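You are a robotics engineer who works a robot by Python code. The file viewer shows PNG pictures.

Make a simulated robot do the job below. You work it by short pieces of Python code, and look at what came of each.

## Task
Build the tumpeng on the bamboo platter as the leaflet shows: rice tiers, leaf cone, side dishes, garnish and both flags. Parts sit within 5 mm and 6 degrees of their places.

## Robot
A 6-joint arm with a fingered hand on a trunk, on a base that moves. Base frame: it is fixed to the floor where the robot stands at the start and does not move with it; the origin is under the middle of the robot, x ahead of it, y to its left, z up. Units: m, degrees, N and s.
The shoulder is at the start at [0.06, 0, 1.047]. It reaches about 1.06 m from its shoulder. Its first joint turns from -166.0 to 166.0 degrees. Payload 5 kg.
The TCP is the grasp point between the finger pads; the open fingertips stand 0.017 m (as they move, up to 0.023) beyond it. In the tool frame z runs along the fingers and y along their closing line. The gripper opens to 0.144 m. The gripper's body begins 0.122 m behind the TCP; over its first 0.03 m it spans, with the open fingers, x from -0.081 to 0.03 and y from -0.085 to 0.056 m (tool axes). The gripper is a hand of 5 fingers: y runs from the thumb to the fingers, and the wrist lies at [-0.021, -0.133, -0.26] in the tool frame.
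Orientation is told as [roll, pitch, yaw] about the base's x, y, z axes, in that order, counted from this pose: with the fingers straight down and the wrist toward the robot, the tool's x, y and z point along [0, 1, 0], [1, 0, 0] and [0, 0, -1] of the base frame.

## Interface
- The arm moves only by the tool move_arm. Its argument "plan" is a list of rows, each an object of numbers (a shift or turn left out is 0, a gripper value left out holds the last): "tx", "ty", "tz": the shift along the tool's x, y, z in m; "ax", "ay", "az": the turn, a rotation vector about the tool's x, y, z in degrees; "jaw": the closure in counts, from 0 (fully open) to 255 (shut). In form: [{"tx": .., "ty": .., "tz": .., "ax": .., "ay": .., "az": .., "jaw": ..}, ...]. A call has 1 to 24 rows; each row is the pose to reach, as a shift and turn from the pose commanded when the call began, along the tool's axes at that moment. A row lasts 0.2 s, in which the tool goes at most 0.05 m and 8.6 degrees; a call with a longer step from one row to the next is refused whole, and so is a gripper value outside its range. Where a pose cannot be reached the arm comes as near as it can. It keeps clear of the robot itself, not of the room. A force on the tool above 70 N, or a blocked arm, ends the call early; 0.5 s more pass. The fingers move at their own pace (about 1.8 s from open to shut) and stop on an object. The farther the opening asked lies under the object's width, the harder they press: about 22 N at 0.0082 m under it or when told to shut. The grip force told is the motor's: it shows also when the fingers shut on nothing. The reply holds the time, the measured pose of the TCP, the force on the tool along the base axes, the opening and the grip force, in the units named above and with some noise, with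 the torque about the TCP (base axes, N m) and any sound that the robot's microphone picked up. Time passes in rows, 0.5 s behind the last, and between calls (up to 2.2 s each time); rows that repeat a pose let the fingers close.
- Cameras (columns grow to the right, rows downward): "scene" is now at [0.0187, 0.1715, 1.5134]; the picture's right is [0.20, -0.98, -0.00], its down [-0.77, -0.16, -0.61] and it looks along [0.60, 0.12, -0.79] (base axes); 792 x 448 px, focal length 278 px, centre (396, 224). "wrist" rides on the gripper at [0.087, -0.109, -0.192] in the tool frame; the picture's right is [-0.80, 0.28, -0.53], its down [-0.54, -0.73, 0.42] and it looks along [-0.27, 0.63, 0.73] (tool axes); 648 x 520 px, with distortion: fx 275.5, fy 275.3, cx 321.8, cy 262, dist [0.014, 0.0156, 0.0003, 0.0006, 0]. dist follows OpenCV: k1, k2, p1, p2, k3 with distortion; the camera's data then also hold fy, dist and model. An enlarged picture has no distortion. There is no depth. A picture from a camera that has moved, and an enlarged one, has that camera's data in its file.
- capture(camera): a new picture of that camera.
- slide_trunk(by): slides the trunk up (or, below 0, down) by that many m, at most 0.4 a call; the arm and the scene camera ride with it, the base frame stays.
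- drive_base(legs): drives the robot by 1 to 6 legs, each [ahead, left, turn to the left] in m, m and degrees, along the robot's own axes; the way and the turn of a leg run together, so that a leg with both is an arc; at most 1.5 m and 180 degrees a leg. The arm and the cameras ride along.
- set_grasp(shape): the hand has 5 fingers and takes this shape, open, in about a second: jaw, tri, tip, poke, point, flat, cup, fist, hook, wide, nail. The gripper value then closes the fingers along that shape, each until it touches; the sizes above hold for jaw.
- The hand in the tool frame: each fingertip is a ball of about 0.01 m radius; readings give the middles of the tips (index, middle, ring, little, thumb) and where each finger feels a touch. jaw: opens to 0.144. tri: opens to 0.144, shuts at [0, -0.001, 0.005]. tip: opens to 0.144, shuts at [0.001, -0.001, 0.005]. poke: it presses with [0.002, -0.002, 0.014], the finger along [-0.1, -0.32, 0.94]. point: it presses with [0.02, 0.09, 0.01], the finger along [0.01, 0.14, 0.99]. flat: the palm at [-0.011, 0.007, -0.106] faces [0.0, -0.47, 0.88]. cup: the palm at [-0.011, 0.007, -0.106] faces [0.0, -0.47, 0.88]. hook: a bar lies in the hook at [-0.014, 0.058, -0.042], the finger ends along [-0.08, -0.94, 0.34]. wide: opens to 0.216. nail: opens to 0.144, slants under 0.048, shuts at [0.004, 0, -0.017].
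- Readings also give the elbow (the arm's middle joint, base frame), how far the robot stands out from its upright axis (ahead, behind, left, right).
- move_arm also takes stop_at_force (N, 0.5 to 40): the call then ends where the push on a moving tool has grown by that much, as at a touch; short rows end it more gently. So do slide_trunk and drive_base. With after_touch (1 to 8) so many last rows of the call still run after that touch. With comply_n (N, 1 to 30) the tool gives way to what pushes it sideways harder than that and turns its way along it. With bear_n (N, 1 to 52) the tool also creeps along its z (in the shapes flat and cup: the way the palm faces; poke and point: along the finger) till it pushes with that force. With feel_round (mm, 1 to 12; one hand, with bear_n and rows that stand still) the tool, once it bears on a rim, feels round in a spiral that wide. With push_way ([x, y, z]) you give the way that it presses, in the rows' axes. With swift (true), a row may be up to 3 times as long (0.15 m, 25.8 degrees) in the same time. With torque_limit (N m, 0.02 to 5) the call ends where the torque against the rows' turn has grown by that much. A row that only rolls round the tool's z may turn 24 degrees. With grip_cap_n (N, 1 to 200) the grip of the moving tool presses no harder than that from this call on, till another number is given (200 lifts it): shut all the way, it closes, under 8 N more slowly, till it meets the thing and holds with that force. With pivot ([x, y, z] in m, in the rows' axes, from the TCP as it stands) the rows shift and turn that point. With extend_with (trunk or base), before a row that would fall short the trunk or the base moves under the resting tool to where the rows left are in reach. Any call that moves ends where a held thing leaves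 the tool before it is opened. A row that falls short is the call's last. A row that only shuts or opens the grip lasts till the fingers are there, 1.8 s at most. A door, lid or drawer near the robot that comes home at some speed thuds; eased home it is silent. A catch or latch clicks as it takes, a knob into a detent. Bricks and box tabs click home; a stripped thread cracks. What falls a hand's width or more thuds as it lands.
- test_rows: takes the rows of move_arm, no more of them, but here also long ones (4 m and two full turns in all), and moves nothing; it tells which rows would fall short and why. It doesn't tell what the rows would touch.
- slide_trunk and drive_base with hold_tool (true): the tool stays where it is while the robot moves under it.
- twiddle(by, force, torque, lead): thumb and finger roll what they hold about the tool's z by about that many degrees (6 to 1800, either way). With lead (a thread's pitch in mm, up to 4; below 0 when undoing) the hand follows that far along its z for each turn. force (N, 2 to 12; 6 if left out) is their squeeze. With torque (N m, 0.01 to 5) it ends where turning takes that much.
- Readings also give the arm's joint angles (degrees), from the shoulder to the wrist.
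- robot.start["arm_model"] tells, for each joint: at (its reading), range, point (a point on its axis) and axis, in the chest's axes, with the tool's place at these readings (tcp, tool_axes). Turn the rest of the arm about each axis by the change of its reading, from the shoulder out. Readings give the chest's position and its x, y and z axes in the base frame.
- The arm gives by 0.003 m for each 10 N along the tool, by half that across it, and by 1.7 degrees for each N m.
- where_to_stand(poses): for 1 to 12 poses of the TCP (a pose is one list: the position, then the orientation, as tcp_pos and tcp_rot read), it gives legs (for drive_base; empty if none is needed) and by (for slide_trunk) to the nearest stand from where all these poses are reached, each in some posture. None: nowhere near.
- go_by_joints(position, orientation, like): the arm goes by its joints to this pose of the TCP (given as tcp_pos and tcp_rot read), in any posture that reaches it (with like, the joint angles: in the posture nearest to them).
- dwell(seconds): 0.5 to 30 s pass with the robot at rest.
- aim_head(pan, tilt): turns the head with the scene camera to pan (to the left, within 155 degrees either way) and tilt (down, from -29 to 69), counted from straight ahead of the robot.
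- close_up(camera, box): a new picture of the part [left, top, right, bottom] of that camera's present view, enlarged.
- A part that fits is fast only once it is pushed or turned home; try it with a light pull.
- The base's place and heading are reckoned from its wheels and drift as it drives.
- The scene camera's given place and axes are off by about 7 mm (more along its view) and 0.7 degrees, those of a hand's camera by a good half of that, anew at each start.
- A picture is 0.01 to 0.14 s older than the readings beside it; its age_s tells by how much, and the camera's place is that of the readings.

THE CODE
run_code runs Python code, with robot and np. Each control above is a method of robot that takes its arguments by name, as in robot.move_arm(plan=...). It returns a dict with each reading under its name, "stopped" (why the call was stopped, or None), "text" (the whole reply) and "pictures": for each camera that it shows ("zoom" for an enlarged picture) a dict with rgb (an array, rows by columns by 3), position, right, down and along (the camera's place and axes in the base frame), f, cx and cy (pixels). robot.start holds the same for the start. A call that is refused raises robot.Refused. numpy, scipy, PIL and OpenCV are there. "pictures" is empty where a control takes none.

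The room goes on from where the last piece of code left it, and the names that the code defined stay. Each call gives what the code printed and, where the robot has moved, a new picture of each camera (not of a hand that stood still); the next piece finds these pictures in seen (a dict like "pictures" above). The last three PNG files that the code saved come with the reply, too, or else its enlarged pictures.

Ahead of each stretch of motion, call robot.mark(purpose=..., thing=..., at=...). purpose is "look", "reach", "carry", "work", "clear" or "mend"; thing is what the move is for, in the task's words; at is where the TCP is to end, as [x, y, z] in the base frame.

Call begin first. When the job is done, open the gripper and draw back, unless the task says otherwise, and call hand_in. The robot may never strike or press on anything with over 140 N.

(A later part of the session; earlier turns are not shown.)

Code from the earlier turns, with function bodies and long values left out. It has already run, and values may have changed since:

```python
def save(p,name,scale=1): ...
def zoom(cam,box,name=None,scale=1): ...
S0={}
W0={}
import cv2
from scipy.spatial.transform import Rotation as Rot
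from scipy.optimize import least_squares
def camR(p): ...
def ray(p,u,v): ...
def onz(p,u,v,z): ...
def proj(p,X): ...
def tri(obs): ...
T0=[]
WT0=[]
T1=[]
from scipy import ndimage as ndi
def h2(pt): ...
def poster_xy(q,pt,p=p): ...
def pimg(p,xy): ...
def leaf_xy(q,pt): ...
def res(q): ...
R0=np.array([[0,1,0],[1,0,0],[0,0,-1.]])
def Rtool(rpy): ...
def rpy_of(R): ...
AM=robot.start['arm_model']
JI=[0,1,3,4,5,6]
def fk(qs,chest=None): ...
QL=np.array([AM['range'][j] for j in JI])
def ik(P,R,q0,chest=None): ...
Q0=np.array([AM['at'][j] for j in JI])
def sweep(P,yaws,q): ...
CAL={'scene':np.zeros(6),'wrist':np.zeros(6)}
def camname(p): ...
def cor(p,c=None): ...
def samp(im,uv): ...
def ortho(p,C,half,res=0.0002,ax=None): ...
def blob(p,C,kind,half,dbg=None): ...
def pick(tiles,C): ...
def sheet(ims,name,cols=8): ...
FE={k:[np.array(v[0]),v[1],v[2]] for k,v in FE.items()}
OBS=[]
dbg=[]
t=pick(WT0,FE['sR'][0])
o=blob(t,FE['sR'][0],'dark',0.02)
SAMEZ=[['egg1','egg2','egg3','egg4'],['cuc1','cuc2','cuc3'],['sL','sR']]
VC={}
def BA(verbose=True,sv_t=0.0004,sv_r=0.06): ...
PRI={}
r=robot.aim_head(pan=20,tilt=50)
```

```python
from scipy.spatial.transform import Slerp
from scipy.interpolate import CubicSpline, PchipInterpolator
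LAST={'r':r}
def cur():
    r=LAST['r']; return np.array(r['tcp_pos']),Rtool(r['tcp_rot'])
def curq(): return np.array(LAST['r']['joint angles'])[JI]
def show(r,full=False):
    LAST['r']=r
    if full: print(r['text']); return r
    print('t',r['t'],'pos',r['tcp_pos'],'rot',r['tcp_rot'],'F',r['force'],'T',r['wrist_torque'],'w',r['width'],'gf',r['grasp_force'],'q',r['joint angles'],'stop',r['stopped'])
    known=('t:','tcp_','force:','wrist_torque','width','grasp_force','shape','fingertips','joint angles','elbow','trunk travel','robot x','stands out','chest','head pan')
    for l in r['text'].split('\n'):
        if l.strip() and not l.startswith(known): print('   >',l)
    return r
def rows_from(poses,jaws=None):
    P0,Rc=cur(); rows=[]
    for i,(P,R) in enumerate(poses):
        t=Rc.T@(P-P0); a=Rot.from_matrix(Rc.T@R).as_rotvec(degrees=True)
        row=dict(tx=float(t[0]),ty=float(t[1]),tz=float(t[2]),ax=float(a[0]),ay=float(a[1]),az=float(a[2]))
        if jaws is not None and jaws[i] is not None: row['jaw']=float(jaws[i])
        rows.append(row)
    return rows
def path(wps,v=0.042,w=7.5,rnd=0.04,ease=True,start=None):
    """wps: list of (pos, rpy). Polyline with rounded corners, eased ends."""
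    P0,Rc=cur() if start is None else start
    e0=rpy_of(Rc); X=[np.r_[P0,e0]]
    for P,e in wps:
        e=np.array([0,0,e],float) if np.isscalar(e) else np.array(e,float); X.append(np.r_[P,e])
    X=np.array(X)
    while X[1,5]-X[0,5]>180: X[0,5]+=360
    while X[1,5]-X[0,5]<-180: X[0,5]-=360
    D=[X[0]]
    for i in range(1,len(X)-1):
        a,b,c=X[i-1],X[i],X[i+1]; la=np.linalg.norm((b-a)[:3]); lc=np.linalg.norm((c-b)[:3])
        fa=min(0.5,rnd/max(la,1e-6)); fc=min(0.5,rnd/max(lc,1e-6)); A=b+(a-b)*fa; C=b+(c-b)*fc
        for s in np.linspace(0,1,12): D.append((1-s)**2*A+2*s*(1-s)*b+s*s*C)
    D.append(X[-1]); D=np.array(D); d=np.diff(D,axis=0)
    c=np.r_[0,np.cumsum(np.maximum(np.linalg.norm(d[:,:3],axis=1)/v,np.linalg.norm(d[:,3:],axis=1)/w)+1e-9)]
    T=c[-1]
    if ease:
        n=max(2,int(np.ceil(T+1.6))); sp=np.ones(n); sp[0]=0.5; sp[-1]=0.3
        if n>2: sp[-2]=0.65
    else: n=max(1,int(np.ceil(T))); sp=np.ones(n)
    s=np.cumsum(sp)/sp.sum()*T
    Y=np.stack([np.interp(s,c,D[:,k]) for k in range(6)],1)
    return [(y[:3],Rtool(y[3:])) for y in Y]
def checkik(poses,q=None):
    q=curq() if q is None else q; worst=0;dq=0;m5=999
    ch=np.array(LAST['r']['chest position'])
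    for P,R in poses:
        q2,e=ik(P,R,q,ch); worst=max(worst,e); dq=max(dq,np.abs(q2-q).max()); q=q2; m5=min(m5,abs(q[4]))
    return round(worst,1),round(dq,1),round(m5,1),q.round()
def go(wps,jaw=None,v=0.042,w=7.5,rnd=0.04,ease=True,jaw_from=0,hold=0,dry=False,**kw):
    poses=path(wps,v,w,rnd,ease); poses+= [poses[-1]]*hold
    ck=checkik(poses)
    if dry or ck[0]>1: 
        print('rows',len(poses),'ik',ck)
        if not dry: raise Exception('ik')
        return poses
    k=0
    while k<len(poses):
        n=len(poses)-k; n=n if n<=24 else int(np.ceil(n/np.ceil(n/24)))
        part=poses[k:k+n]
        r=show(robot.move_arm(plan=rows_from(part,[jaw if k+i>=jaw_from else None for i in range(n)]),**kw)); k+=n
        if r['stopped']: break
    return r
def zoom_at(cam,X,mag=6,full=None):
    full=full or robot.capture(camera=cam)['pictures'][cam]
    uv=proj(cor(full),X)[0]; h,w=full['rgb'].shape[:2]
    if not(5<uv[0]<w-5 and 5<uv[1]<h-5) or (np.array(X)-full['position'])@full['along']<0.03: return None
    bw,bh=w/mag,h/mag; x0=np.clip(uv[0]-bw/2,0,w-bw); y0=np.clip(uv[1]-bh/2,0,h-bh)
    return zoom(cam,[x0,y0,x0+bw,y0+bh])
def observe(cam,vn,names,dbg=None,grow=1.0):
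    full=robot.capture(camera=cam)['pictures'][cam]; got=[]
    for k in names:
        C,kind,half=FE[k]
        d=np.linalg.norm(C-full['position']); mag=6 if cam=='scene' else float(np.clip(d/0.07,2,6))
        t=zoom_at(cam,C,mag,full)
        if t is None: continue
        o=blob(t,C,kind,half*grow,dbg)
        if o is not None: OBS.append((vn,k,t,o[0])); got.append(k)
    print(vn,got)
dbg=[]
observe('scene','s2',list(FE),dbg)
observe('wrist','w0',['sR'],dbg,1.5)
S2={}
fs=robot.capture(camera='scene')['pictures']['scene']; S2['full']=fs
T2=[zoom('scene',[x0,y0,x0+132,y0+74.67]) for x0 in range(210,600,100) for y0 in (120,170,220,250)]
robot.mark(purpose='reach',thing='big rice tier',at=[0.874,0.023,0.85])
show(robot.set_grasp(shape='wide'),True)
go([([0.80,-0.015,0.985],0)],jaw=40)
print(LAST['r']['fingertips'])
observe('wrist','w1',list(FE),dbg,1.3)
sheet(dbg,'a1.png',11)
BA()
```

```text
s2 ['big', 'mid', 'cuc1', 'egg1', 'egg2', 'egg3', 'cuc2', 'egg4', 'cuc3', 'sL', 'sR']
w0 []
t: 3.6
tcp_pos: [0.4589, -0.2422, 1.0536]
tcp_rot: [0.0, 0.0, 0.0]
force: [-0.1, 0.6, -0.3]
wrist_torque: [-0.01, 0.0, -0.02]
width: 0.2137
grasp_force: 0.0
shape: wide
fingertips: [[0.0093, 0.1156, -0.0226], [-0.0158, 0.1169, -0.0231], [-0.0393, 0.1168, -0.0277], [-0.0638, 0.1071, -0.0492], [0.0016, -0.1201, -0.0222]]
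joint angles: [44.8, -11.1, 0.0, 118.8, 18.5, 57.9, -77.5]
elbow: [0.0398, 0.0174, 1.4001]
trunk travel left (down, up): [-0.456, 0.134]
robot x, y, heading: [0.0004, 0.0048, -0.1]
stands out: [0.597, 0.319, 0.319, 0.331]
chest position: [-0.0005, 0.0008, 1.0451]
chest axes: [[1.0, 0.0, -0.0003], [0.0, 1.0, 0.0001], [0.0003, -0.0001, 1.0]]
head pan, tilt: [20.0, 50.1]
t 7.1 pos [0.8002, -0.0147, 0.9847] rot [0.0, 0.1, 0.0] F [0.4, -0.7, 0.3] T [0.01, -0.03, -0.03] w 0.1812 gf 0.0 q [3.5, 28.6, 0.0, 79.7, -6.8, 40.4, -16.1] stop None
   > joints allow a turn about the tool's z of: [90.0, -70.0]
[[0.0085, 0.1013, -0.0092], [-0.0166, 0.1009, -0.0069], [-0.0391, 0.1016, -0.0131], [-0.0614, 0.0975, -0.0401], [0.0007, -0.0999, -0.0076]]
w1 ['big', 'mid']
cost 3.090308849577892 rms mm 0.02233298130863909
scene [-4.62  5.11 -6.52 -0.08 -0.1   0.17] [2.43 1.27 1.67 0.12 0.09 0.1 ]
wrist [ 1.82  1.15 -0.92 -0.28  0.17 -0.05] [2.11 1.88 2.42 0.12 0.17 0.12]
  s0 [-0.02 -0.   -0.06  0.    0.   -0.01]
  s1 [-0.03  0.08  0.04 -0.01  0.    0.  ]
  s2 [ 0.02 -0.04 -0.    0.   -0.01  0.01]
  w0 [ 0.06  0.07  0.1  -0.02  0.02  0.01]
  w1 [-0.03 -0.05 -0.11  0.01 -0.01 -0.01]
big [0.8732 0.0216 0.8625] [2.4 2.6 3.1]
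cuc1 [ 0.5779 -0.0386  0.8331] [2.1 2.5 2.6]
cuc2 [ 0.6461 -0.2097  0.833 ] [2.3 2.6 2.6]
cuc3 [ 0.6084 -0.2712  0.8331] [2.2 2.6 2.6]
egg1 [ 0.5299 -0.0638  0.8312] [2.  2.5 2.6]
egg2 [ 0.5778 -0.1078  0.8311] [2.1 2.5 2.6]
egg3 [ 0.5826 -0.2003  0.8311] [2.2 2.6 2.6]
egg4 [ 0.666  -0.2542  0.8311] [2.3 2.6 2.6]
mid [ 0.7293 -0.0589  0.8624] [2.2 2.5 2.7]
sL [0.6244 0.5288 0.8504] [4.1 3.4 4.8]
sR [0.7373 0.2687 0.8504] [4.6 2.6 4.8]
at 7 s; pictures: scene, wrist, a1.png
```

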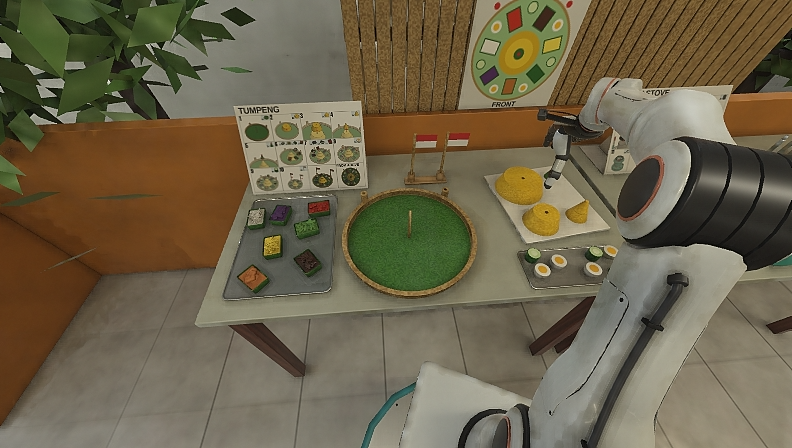

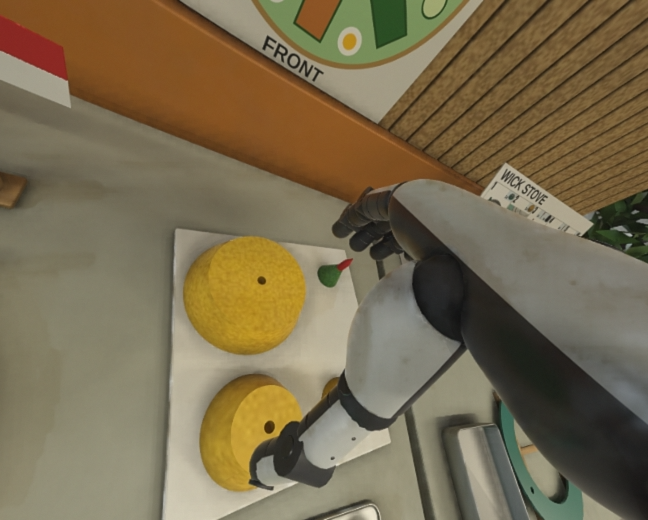

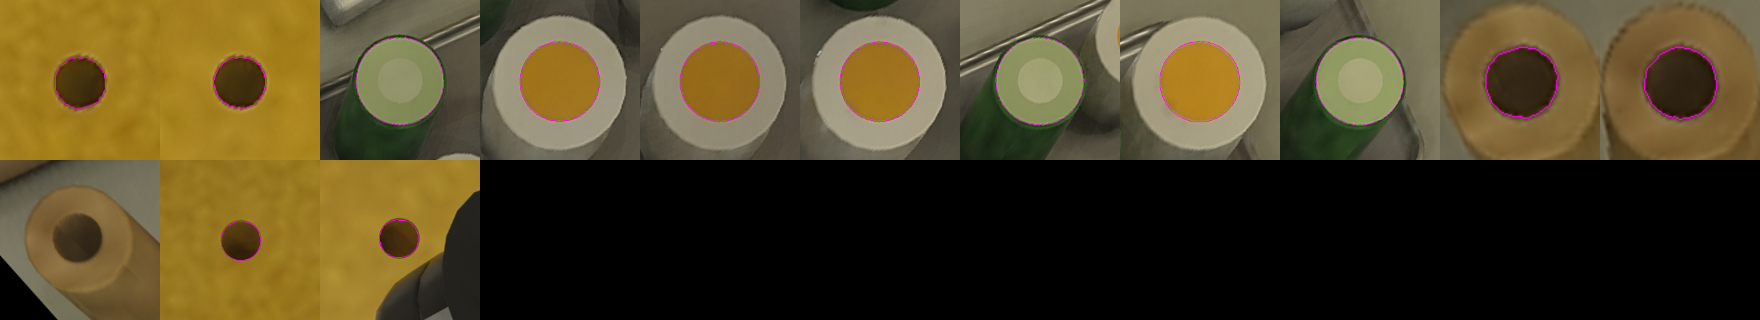

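```python
def circ(c,r,n=120,R=None):
    a=np.linspace(0,2*np.pi,n,endpoint=False); P=np.stack([r*np.cos(a),r*np.sin(a),0*a],1)
    if R is not None: P=P@R.T
    return P+np.array(c)
def hull2(uv):
    h=cv2.convexHull(uv.astype('f4'),returnPoints=False).ravel(); return uv[h]
def resamp(P,step=3.,closed=True):
    Q=np.vstack([P,P[:1]]) if closed else P; s=np.r_[0,np.cumsum(np.linalg.norm(np.diff(Q,axis=0),axis=1))]
    t=np.arange(step/2,s[-1],step); f=lambda t:np.stack([np.interp(t,s,Q[:,0]),np.interp(t,s,Q[:,1])],1)
    T=f(t+1)-f(t-1); T/=np.linalg.norm(T,axis=1)[:,None]+1e-9
    return f(t),np.stack([T[:,1],-T[:,0]],1)
def sdist(E,P,closed=True):
    A=P if closed else P[:-1]; B=np.roll(P,-1,0) if closed else P[1:]; D=B-A; L=(D*D).sum(1)+1e-12
    W=E[:,None]-A[None]; t=np.clip((W*D).sum(2)/L,0,1); V=W-t[...,None]*D; d=np.linalg.norm(V,axis=2); i=d.argmin(1); k=np.arange(len(E))
    return d[k,i]*np.sign(W[k,i,0]*D[i,1]-W[k,i,1]*D[i,0])
def lab(p):
    if '_lab' not in p:
        l=cv2.cvtColor(cv2.GaussianBlur(p['rgb'],(0,0),0.8).astype('f4')/255,cv2.COLOR_RGB2Lab); p['_lab']=l
    return p['_lab']
def fit(model,x0,pics,ranges=(10,5,3,2),name=None,minG=0.8,prior=None,wch=(1,1,1),mask=None,verbose=True,tile=560):
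    """model(x,pic)-> list of (uv polyline, closed)"""
    x=np.array(x0,float); pcs=[cor(p) for p in pics]
    for rg in ranges:
        E=[]
        for ip,(p,pc) in enumerate(zip(pics,pcs)):
            L=lab(p)*np.array(wch,'f4'); h,w=L.shape[:2]
            for ic,(P,cl) in enumerate(model(x,pc)):
                S,Nn=resamp(P,3,cl); ok=(S[:,0]>rg+2)&(S[:,0]<w-rg-2)&(S[:,1]>rg+2)&(S[:,1]<h-rg-2); S,Nn=S[ok],Nn[ok]
                if mask is not None and len(S): ok=mask(p,S); S,Nn=S[ok],Nn[ok]
                if not len(S): continue
                ts=np.arange(-rg-1,rg+1.01,0.25); V=samp(L,(S[:,None]+ts[None,:,None]*Nn[:,None]).reshape(-1,2)).reshape(len(S),len(ts),3)
                G=np.linalg.norm(V[:,8:]-V[:,:-8],axis=2)/2; tt=ts[4:-4]; i=G.argmax(1); g=G.max(1); ok=(g>minG)&(i>0)&(i<len(tt)-1)
                if ok.sum(): E.append((ip,ic,(S+tt[i][:,None]*Nn)[ok]))
        def f(x):
            M=[model(x,pc) for pc in pcs]; r=[sdist(e,*M[ip][ic]) for ip,ic,e in E]
            if prior is not None: r.append(prior(x))
            return np.concatenate(r)
        s=least_squares(f,x,loss='cauchy',f_scale=max(0.5,rg/5),x_scale='jac',diff_step=None,max_nfev=25); x=s.x
    if verbose: print(x,'n',len(s.fun),'inl',round(float((np.abs(s.fun)<1).mean()),2))
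    if name is not None:
        ims=[]
        for ip,(p,pc) in enumerate(zip(pics,pcs)):
            M=model(x,pc); A=np.vstack([m[0] for m in M]); h,w=p['rgb'].shape[:2]
            lo=np.clip(A.min(0)-25,0,[w,h]); hi=np.clip(A.max(0)+25,0,[w,h]); sc=tile/max(max(hi-lo),1)
            im=cv2.warpAffine(p['rgb'],np.array([[sc,0,(.5-lo[0])*sc-.5],[0,sc,(.5-lo[1])*sc-.5]]),(tile,tile),flags=cv2.INTER_CUBIC)
            for P,cl in M:
                for u in resamp((P-lo)*sc,7,cl)[0]: cv2.circle(im,(int((u[0]-.5)*16),int((u[1]-.5)*16)),12,(255,0,255),-1,cv2.LINE_AA,4)
            ims.append(im)
        if isinstance(name,list): name+=ims
        else: sheet(ims,name,min(3,len(ims)))
    return x
def frustum(x,pc,top=True):
    cx,cy,z0,z1,r0,r1=x[:6]
    A=proj(pc,circ([cx,cy,z0],r0));B=proj(pc,circ([cx,cy,z1],r1))
    return [(hull2(np.vstack([A,B])),True)]+([(B,True)] if top else [])
fw=robot.capture(camera='wrist')['pictures']['wrist']
W1={k:zoom_at('wrist',X,m,fw) for k,X,m in (('big',[0.873,0.022,0.84],3.5),('mid',[0.729,-0.059,0.84],3.5),('cap',[0.98,-0.085,0.84],6))}
ims=[]
big=fit(frustum,[0.8732,0.0216,0.812,0.8625,0.084,0.066],[W1['big'],W0['rice'],S0['rice']],name=ims)
mid=fit(frustum,[0.7293,-0.0589,0.812,0.8624,0.058,0.039],[W1['mid'],W0['rice'],S0['rice']],name=ims)
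sheet(ims,'a1.png',3)
print(tri([(cor(S0['rice']),889/2,280/2),(cor(W0['rice']),989/2,647/2)]),tri([(cor(S0['rice']),692/2,49/2),(cor(W0['rice']),968/2,267/2)]))
```

```text
[0.8728 0.0216 0.8132 0.8631 0.0843 0.0654] n 1343 inl 0.93
[ 0.7293 -0.0589  0.8127  0.8627  0.0577  0.0398] n 1000 inl 0.94
(array([ 0.7987, -0.1706,  0.8846]), [0.0, 0.0]) (array([ 0.978 , -0.0846,  0.8853]), [0.1, 0.1])
at 7 s; pictures: a1.png
```

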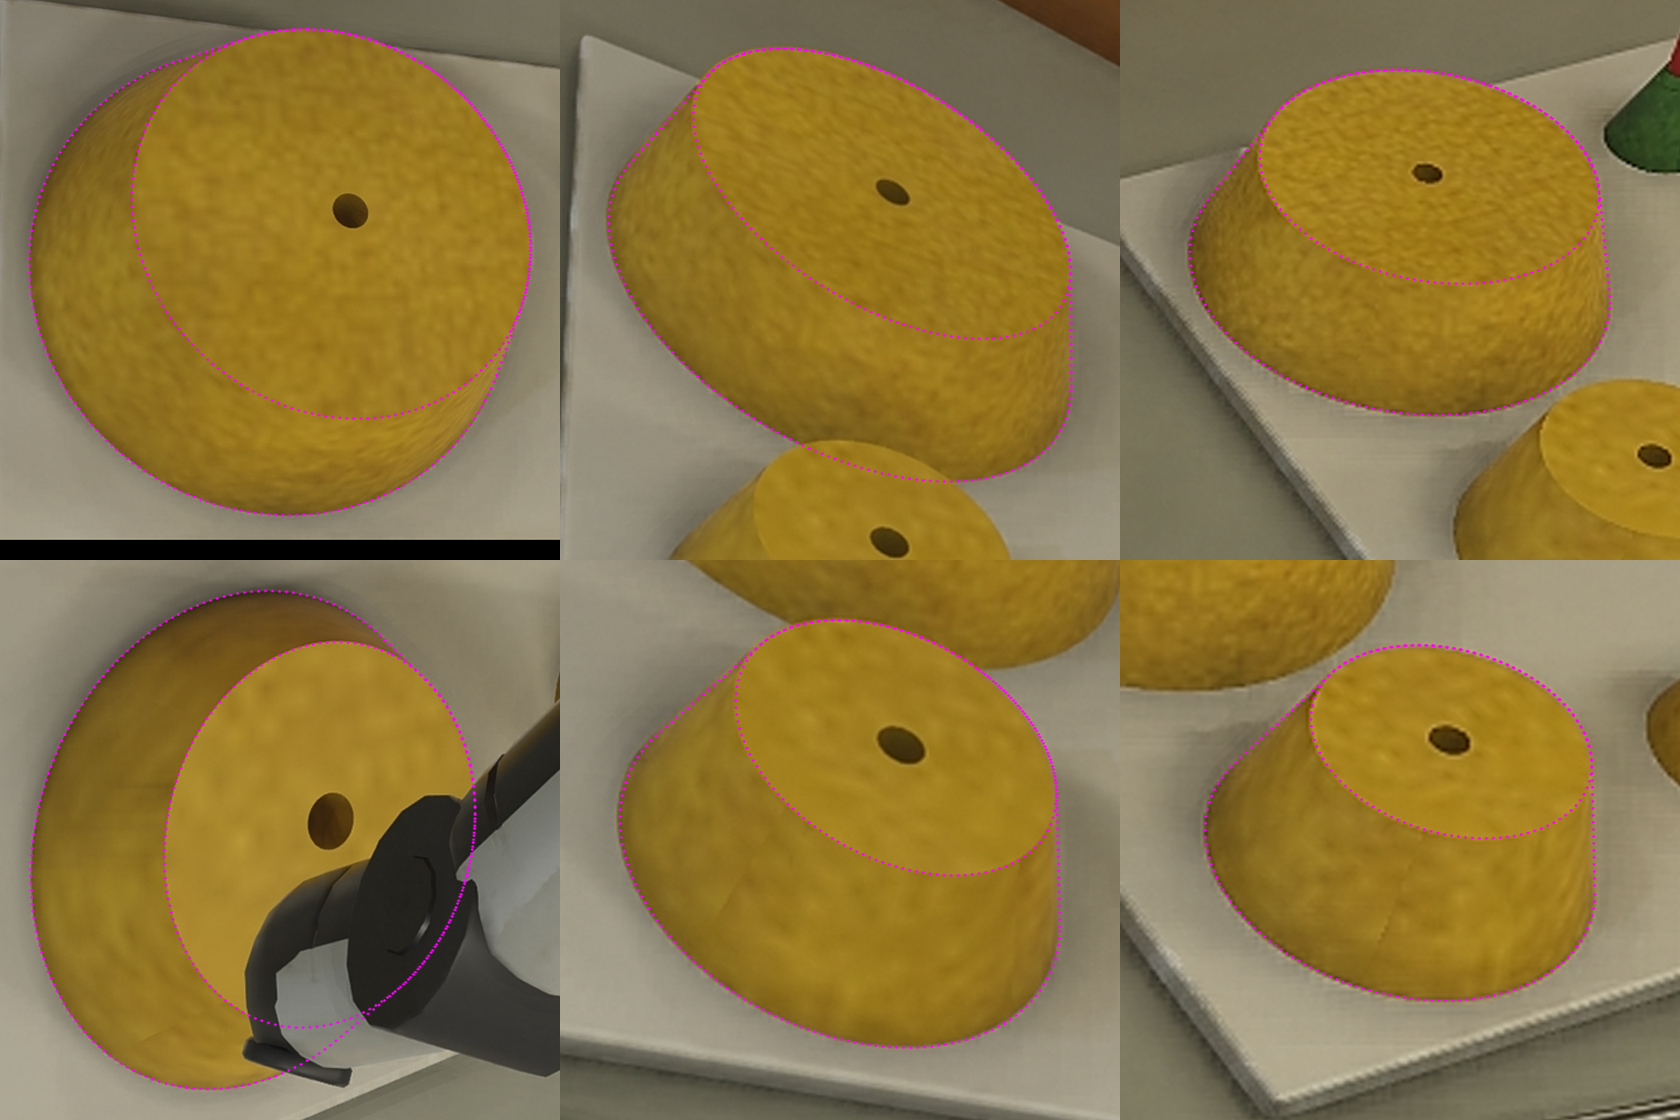

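```python
fs=robot.capture(camera='scene')['pictures']['scene']
S2['plat']=zoom('scene',[300,180,520,304.5]); S2['sk']=zoom_at('scene',[0.535,0.33,0.85],6,fs); S2['rice']=zoom('scene',[480,160,622,240])
def arc(c,r,a0,a1,n=60):
    a=np.radians(np.linspace(a0,a1,n)); return np.array(c)+np.stack([r*np.cos(a),r*np.sin(a),0*a],1)
def platter(x,pc):
    cx,cy,zt,ro,ri,zf,zb=x
    return [(proj(pc,circ([cx,cy,zt],ro,200)),True),(proj(pc,circ([cx,cy,zt],ri,200)),True),(proj(pc,arc([cx,cy,zf],ri,-50,90)),False),(proj(pc,arc([cx,cy,zb],ro,160,240)),False)]
pc=cor(S0['plat'])
for z in (0.80,0.81,0.82): print(z,onz(pc,795/2,437/2,z))
sL,sR=FE['sL'][0],FE['sR'][0]; dS=np.linalg.norm(sL-sR); m=(sL+sR)/2; wv=(sL-sR)/dS; uv_=np.array([wv[1],-wv[0],0]); Rf=dS/2/np.sin(np.radians(40)); PC=m-uv_*Rf*np.cos(np.radians(40))
print('Rf',Rf,'centre',PC,'yaw',np.degrees(np.arctan2(uv_[1],uv_[0])))
ims=[]
pl=fit(platter,[PC[0],PC[1],0.83,0.2095,0.196,0.81,0.803],[S0['plat'],S2['plat']],ranges=(4,3,2,2),name=ims,prior=lambda x:(x[:2]-PC[:2])/0.00005,tile=900)
sheet(ims,'a1.png',2)
ims=[]
top=fit(lambda x,pc:frustum(x,pc,False),[0.7987,-0.1706,0.813,0.8846,0.033,0.005],[W0['rice'],S0['rice'],S2['rice']],name=ims)
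def capm(x,pc):
    return frustum(x,pc,False)
cap=fit(capm,[0.978,-0.0846,0.813,0.855,0.021,0.006],[W1['cap'],W0['rice'],S2['rice']],name=ims,ranges=(6,4,2,2))
sheet(ims,'a2.png',3)
save(S2['sk'],'a3.png',2)
```

```text
0.8 [0.5337 0.3341 0.8   ]
0.81 [0.5263 0.3318 0.81  ]
0.82 [0.519  0.3296 0.82  ]
Rf 0.2205819418462067 centre [0.5259 0.3315 0.8504] yaw 23.476994707598823
[0.5259 0.3314 0.8288 0.2092 0.1961 0.8072 0.8042] n 2243 inl 0.98
[ 0.7986 -0.1708  0.8136  0.8852  0.0337  0.0051] n 323 inl 1.0
[ 0.9791 -0.0849  0.8131  0.8561  0.0214  0.0043] n 235 inl 0.97
at 7 s; pictures: a1.png, a2.png, a3.png
```

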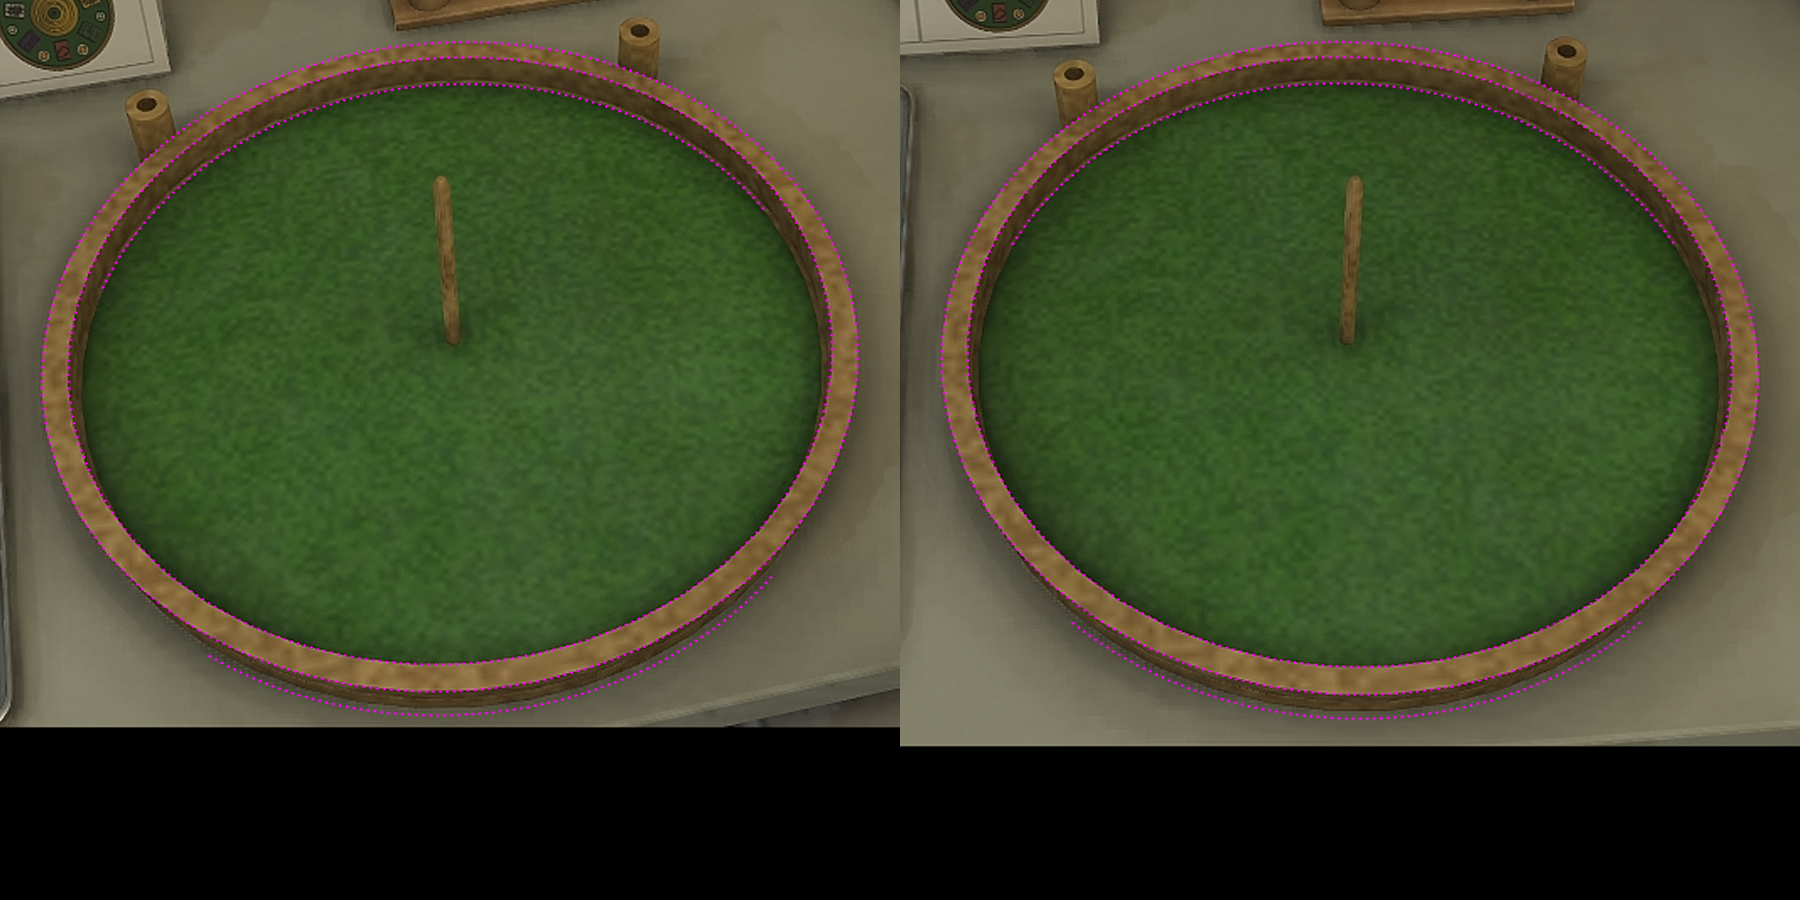

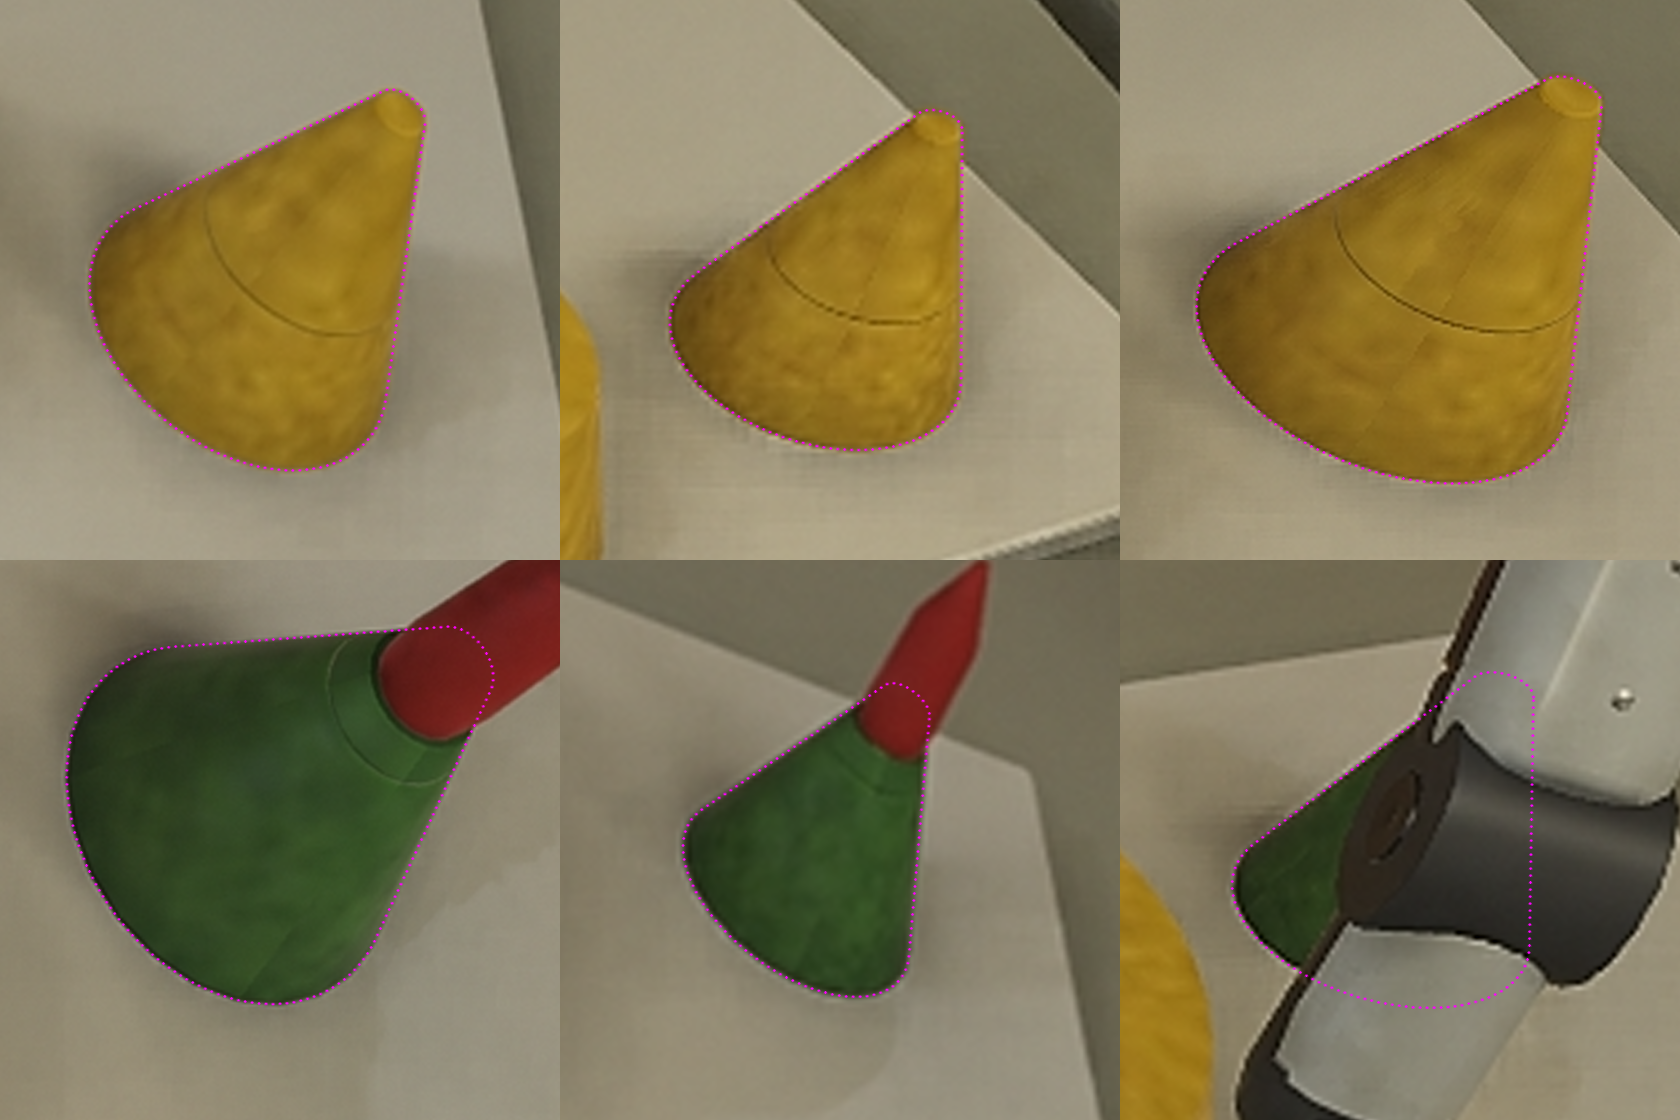

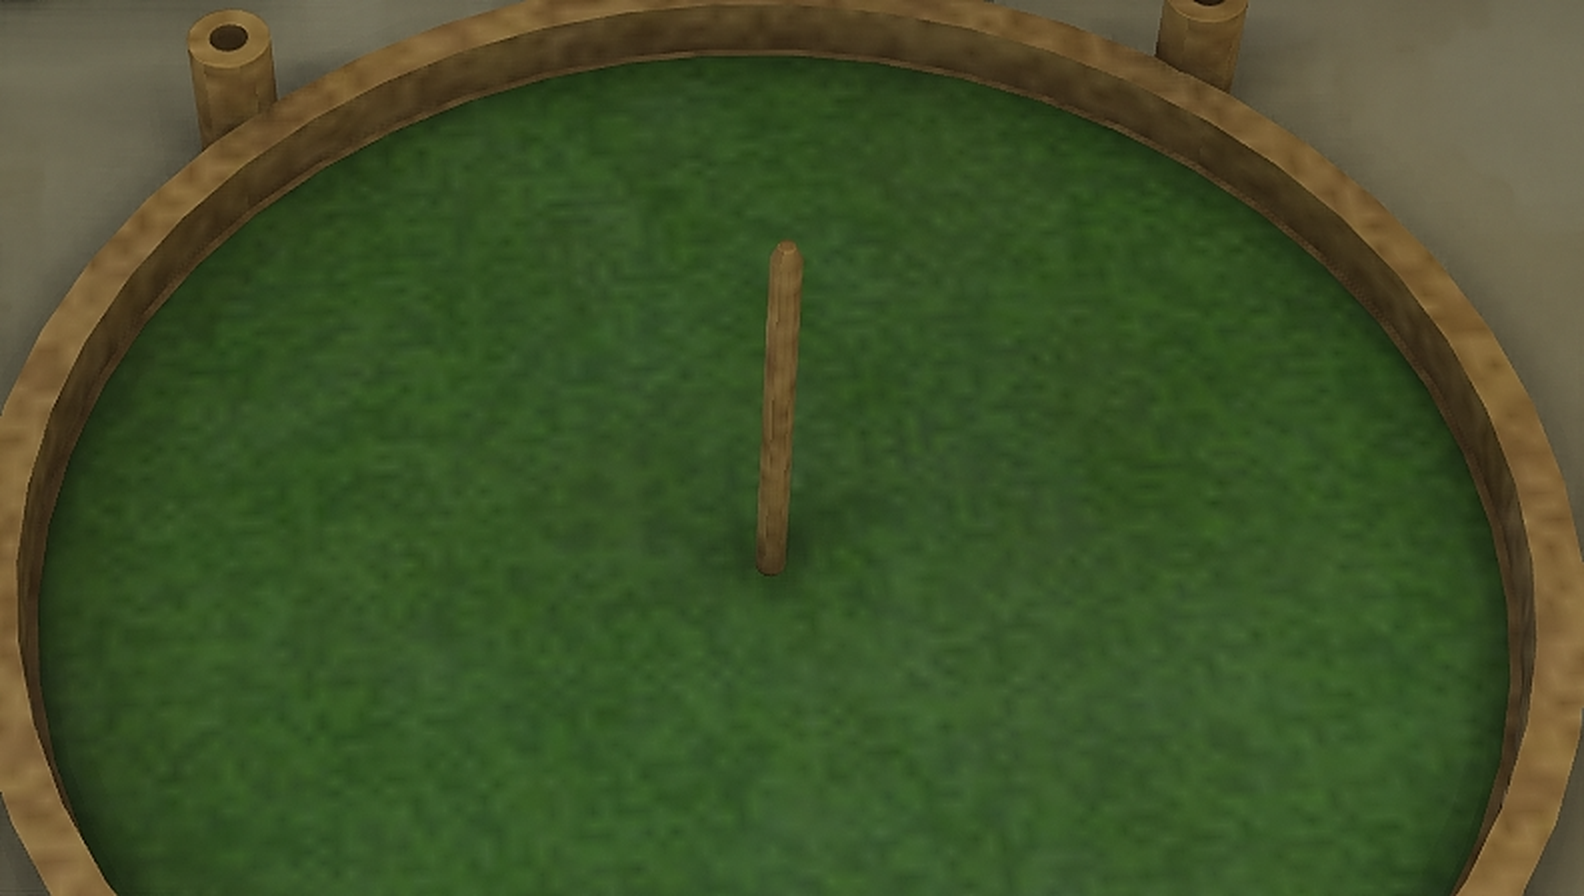

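```python
def onaxis(p,u,v,xy):
    o,d=ray(cor(p),u,v); t=((np.array(xy)-o[:2])@d[:2])/(d[:2]@d[:2]); return o+t*d
print('skewer top',onaxis(S2['sk'],786.5/2,247/2,PC[:2]),'base',onaxis(S2['sk'],771/2,565/2,PC[:2]))
FE['skt']=[onaxis(S2['sk'],786.5/2,247/2,PC[:2]),'man',0.01]
OBS.append(('s2','skt',S2['sk'],np.array([786.5/2,247/2])))
G=np.array([big[0],big[1]+0.006,0.842])
robot.mark(purpose='reach',thing='big rice tier',at=G.tolist())
go([(G+[0,0,0.075],0),(G,0)],jaw=40,v=0.035)
dbg=[];observe('wrist','w2',['big','mid'],dbg)
r=show(robot.move_arm(plan=[dict(jaw=255)],grip_cap_n=16),True)
```

```text
skewer top [0.5258 0.3316 0.9354] base [0.5259 0.3312 0.8107]
t 8.9 pos [0.8723, 0.0277, 0.8433] rot [0.0, 0.1, -0.1] F [0.6, 0.3, 1.0] T [-0.03, 0.01, 0.03] w 0.1812 gf 0.1 q [-0.5, 48.8, 0.0, 67.3, -8.7, 31.2, -6.9] stop None
   > joints allow a turn about the tool's z of: [70.0, 0.0]
w2 ['big']
t: 11.6
tcp_pos: [0.872, 0.0277, 0.8438]
tcp_rot: [0.1, 0.2, -0.1]
force: [-0.4, 0.1, 2.2]
mean force: [0.11, -0.14, 0.36]
wrist_torque: [0.0, 0.1, -0.02]
width: 0.1409
grasp_force: 16.4
shape: wide
fingertips: [[0.0089, 0.0843, 0.0037], [-0.016, 0.0849, 0.0041], [-0.0383, 0.0788, 0.0014], [-0.0613, 0.0781, -0.025], [-0.0001, -0.0788, 0.0038]]
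touch: [[0.0096, 0.0672, -0.0169], [-0.0166, 0.0774, 0.0063], [-0.035, 0.0713, 0.0042], -, [0.0001, -0.0705, 0.0067]]
joint angles: [-0.5, 48.8, 0.0, 67.2, -8.8, 31.5, -6.8]
elbow: [0.3528, 0.003, 1.2493]
joints allow a turn about the tool's z of: [70.0, 0.0]
trunk travel left (down, up): [-0.456, 0.134]
robot x, y, heading: [0.0003, 0.0048, -0.1]
stands out: [0.982, 0.319, 0.319, 0.319]
chest position: [0.0004, -0.0, 1.0471]
chest axes: [[1.0, 0.0, -0.0016], [0.0, 1.0, -0.0004], [0.0016, 0.0004, 1.0]]
head pan, tilt: [20.0, 50.1]
at 12 s; pictures: scene, wrist, 113_zoom.png
```

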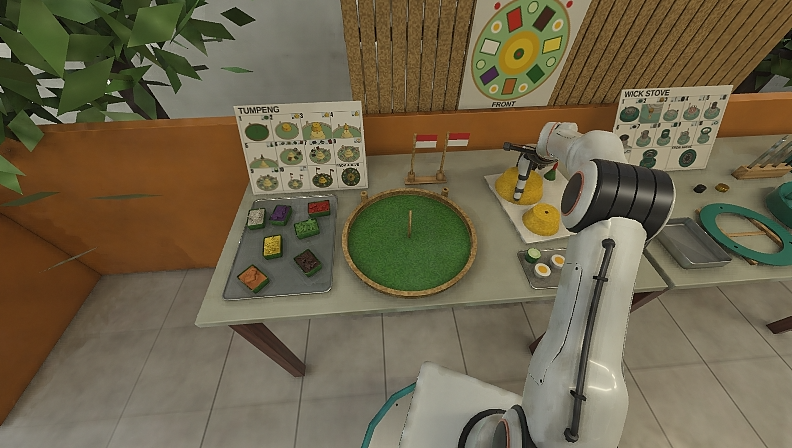

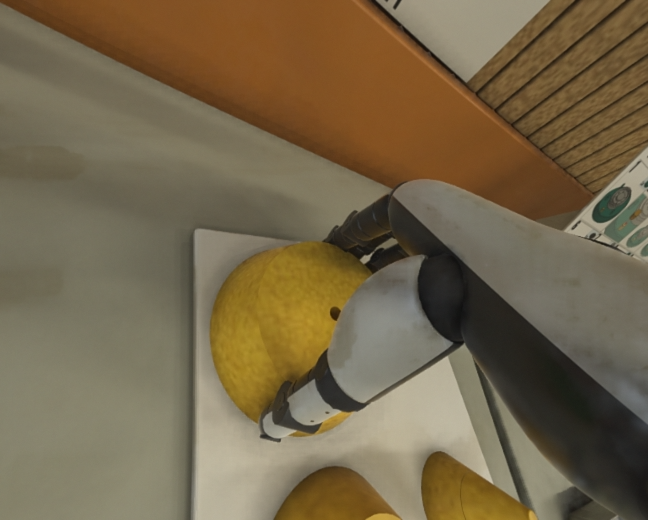

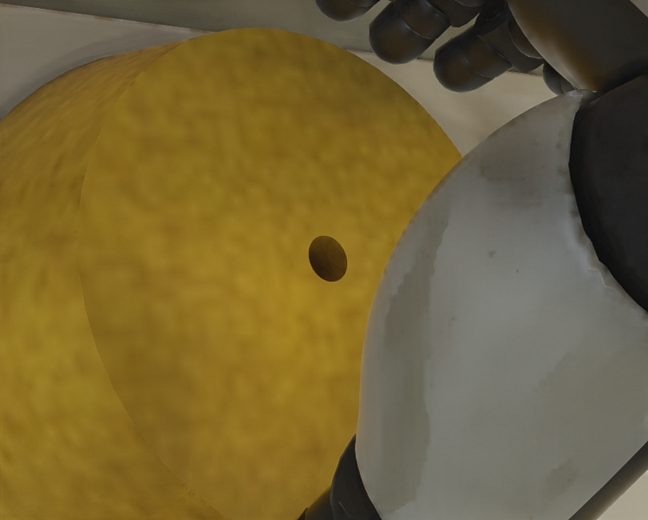

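```python
pc=cor(S0['flags'])
for k,(u,v) in {'holeL':(433,651),'holeR':(777,598)}.items(): print(k,onz(pc,u/2,v/2,0.84))
P,_=cur()
robot.mark(purpose='carry',thing='big rice tier',at=[0.526,0.337,0.84])
r=go([(P+[0,0,0.06],0)],v=0.015,hold=2)
print(r['text'])
def frus_t(x,pc,r0,r1,h,top=True,hole=None):
    R=Rot.from_rotvec([x[3],x[4],0]).as_matrix(); c=np.array(x[:3])
    A=proj(pc,circ(c,r0,R=R));B=proj(pc,circ(c+R[:,2]*h,r1,R=R))
    out=[(hull2(np.vstack([A,B])),True)]+([(B,True)] if top else [])
    if hole: out.append((proj(pc,circ(c+R[:,2]*h,hole,R=R)),True))
    return out
def yellowish(p,S,rad=5):
    if '_ym' not in p:
        f=p['rgb'].astype(float); p['_ym']=((f[...,0]-f[...,2])>0.55*f[...,0])&(f[...,1]>0.6*f[...,0])&(f[...,0]>50)
    m=ndi.binary_dilation(p['_ym'],iterations=rad)
    return m[S[:,1].astype(int),S[:,0].astype(int)]
P,R=cur(); c0=P+[0.002,-0.006,-0.030]
pw=zoom_at('wrist',c0+[0,0,0.025],2.4); ps=zoom_at('scene',c0+[0,0,0.025],6)
x=fit(lambda x,pc:frus_t(x,pc,0.0843,0.0654,0.05,True,0.0058),np.r_[c0,0,0],[pw,ps],name='a1.png',mask=yellowish,tile=800)
print('in tool',R.T@(x[:3]-P),np.degrees(x[3:]))
```

```text
holeL [0.7888 0.4098 0.84  ]
holeR [0.8344 0.3098 0.84  ]
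t 13.2 pos [0.8721, 0.0279, 0.8925] rot [0.1, 0.1, 0.0] F [0.4, -0.1, 0.7] T [0.03, -0.01, -0.01] w 0.1125 gf 0.0 q [-0.5, 45.5, 0.0, 65.6, -10.1, 37.0, -8.6] stop stopped in row 6: the held thing left the tool; the commanded pose is now the measured one
   > joints allow a turn about the tool's z of: [70.0, -50.0]
   > stopped in row 6: the held thing left the tool; the commanded pose is now the measured one
t: 13.2
tcp_pos: [0.8721, 0.0279, 0.8925]
tcp_rot: [0.1, 0.1, 0.0]
force: [0.4, -0.1, 0.7]
wrist_torque: [0.03, -0.01, -0.01]
width: 0.1125
grasp_force: 0.0
shape: wide
fingertips: [[0.0086, 0.0713, 0.006], [-0.0155, 0.07, 0.0054], [-0.0386, 0.0702, 0.0004], [-0.0613, 0.0738, -0.0227], [-0.0002, -0.0612, 0.0054]]
joint angles: [-0.5, 45.5, 0.0, 65.6, -10.1, 37.0, -8.6]
elbow: [0.3429, -0.0011, 1.2641]
joints allow a turn about the tool's z of: [70.0, -50.0]
trunk travel left (down, up): [-0.456, 0.134]
robot x, y, heading: [0.0004, 0.0048, -0.1]
stands out: [0.976, 0.319, 0.319, 0.319]
chest position: [0.0008, 0.0001, 1.0471]
chest axes: [[1.0, 0.0, -0.0019], [0.0, 1.0, -0.0005], [0.0019, 0.0005, 1.0]]
head pan, tilt: [20.0, 50.1]
stopped in row 6: the held thing left the tool; the commanded pose is now the measured one
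[ 0.8767  0.0226  0.8612  0.0366 -0.0381] n 126 inl 0.59
in tool [-0.0053  0.0046  0.0313] [ 2.0994 -2.1839]
at 15 s; pictures: scene, wrist, a1.png
```

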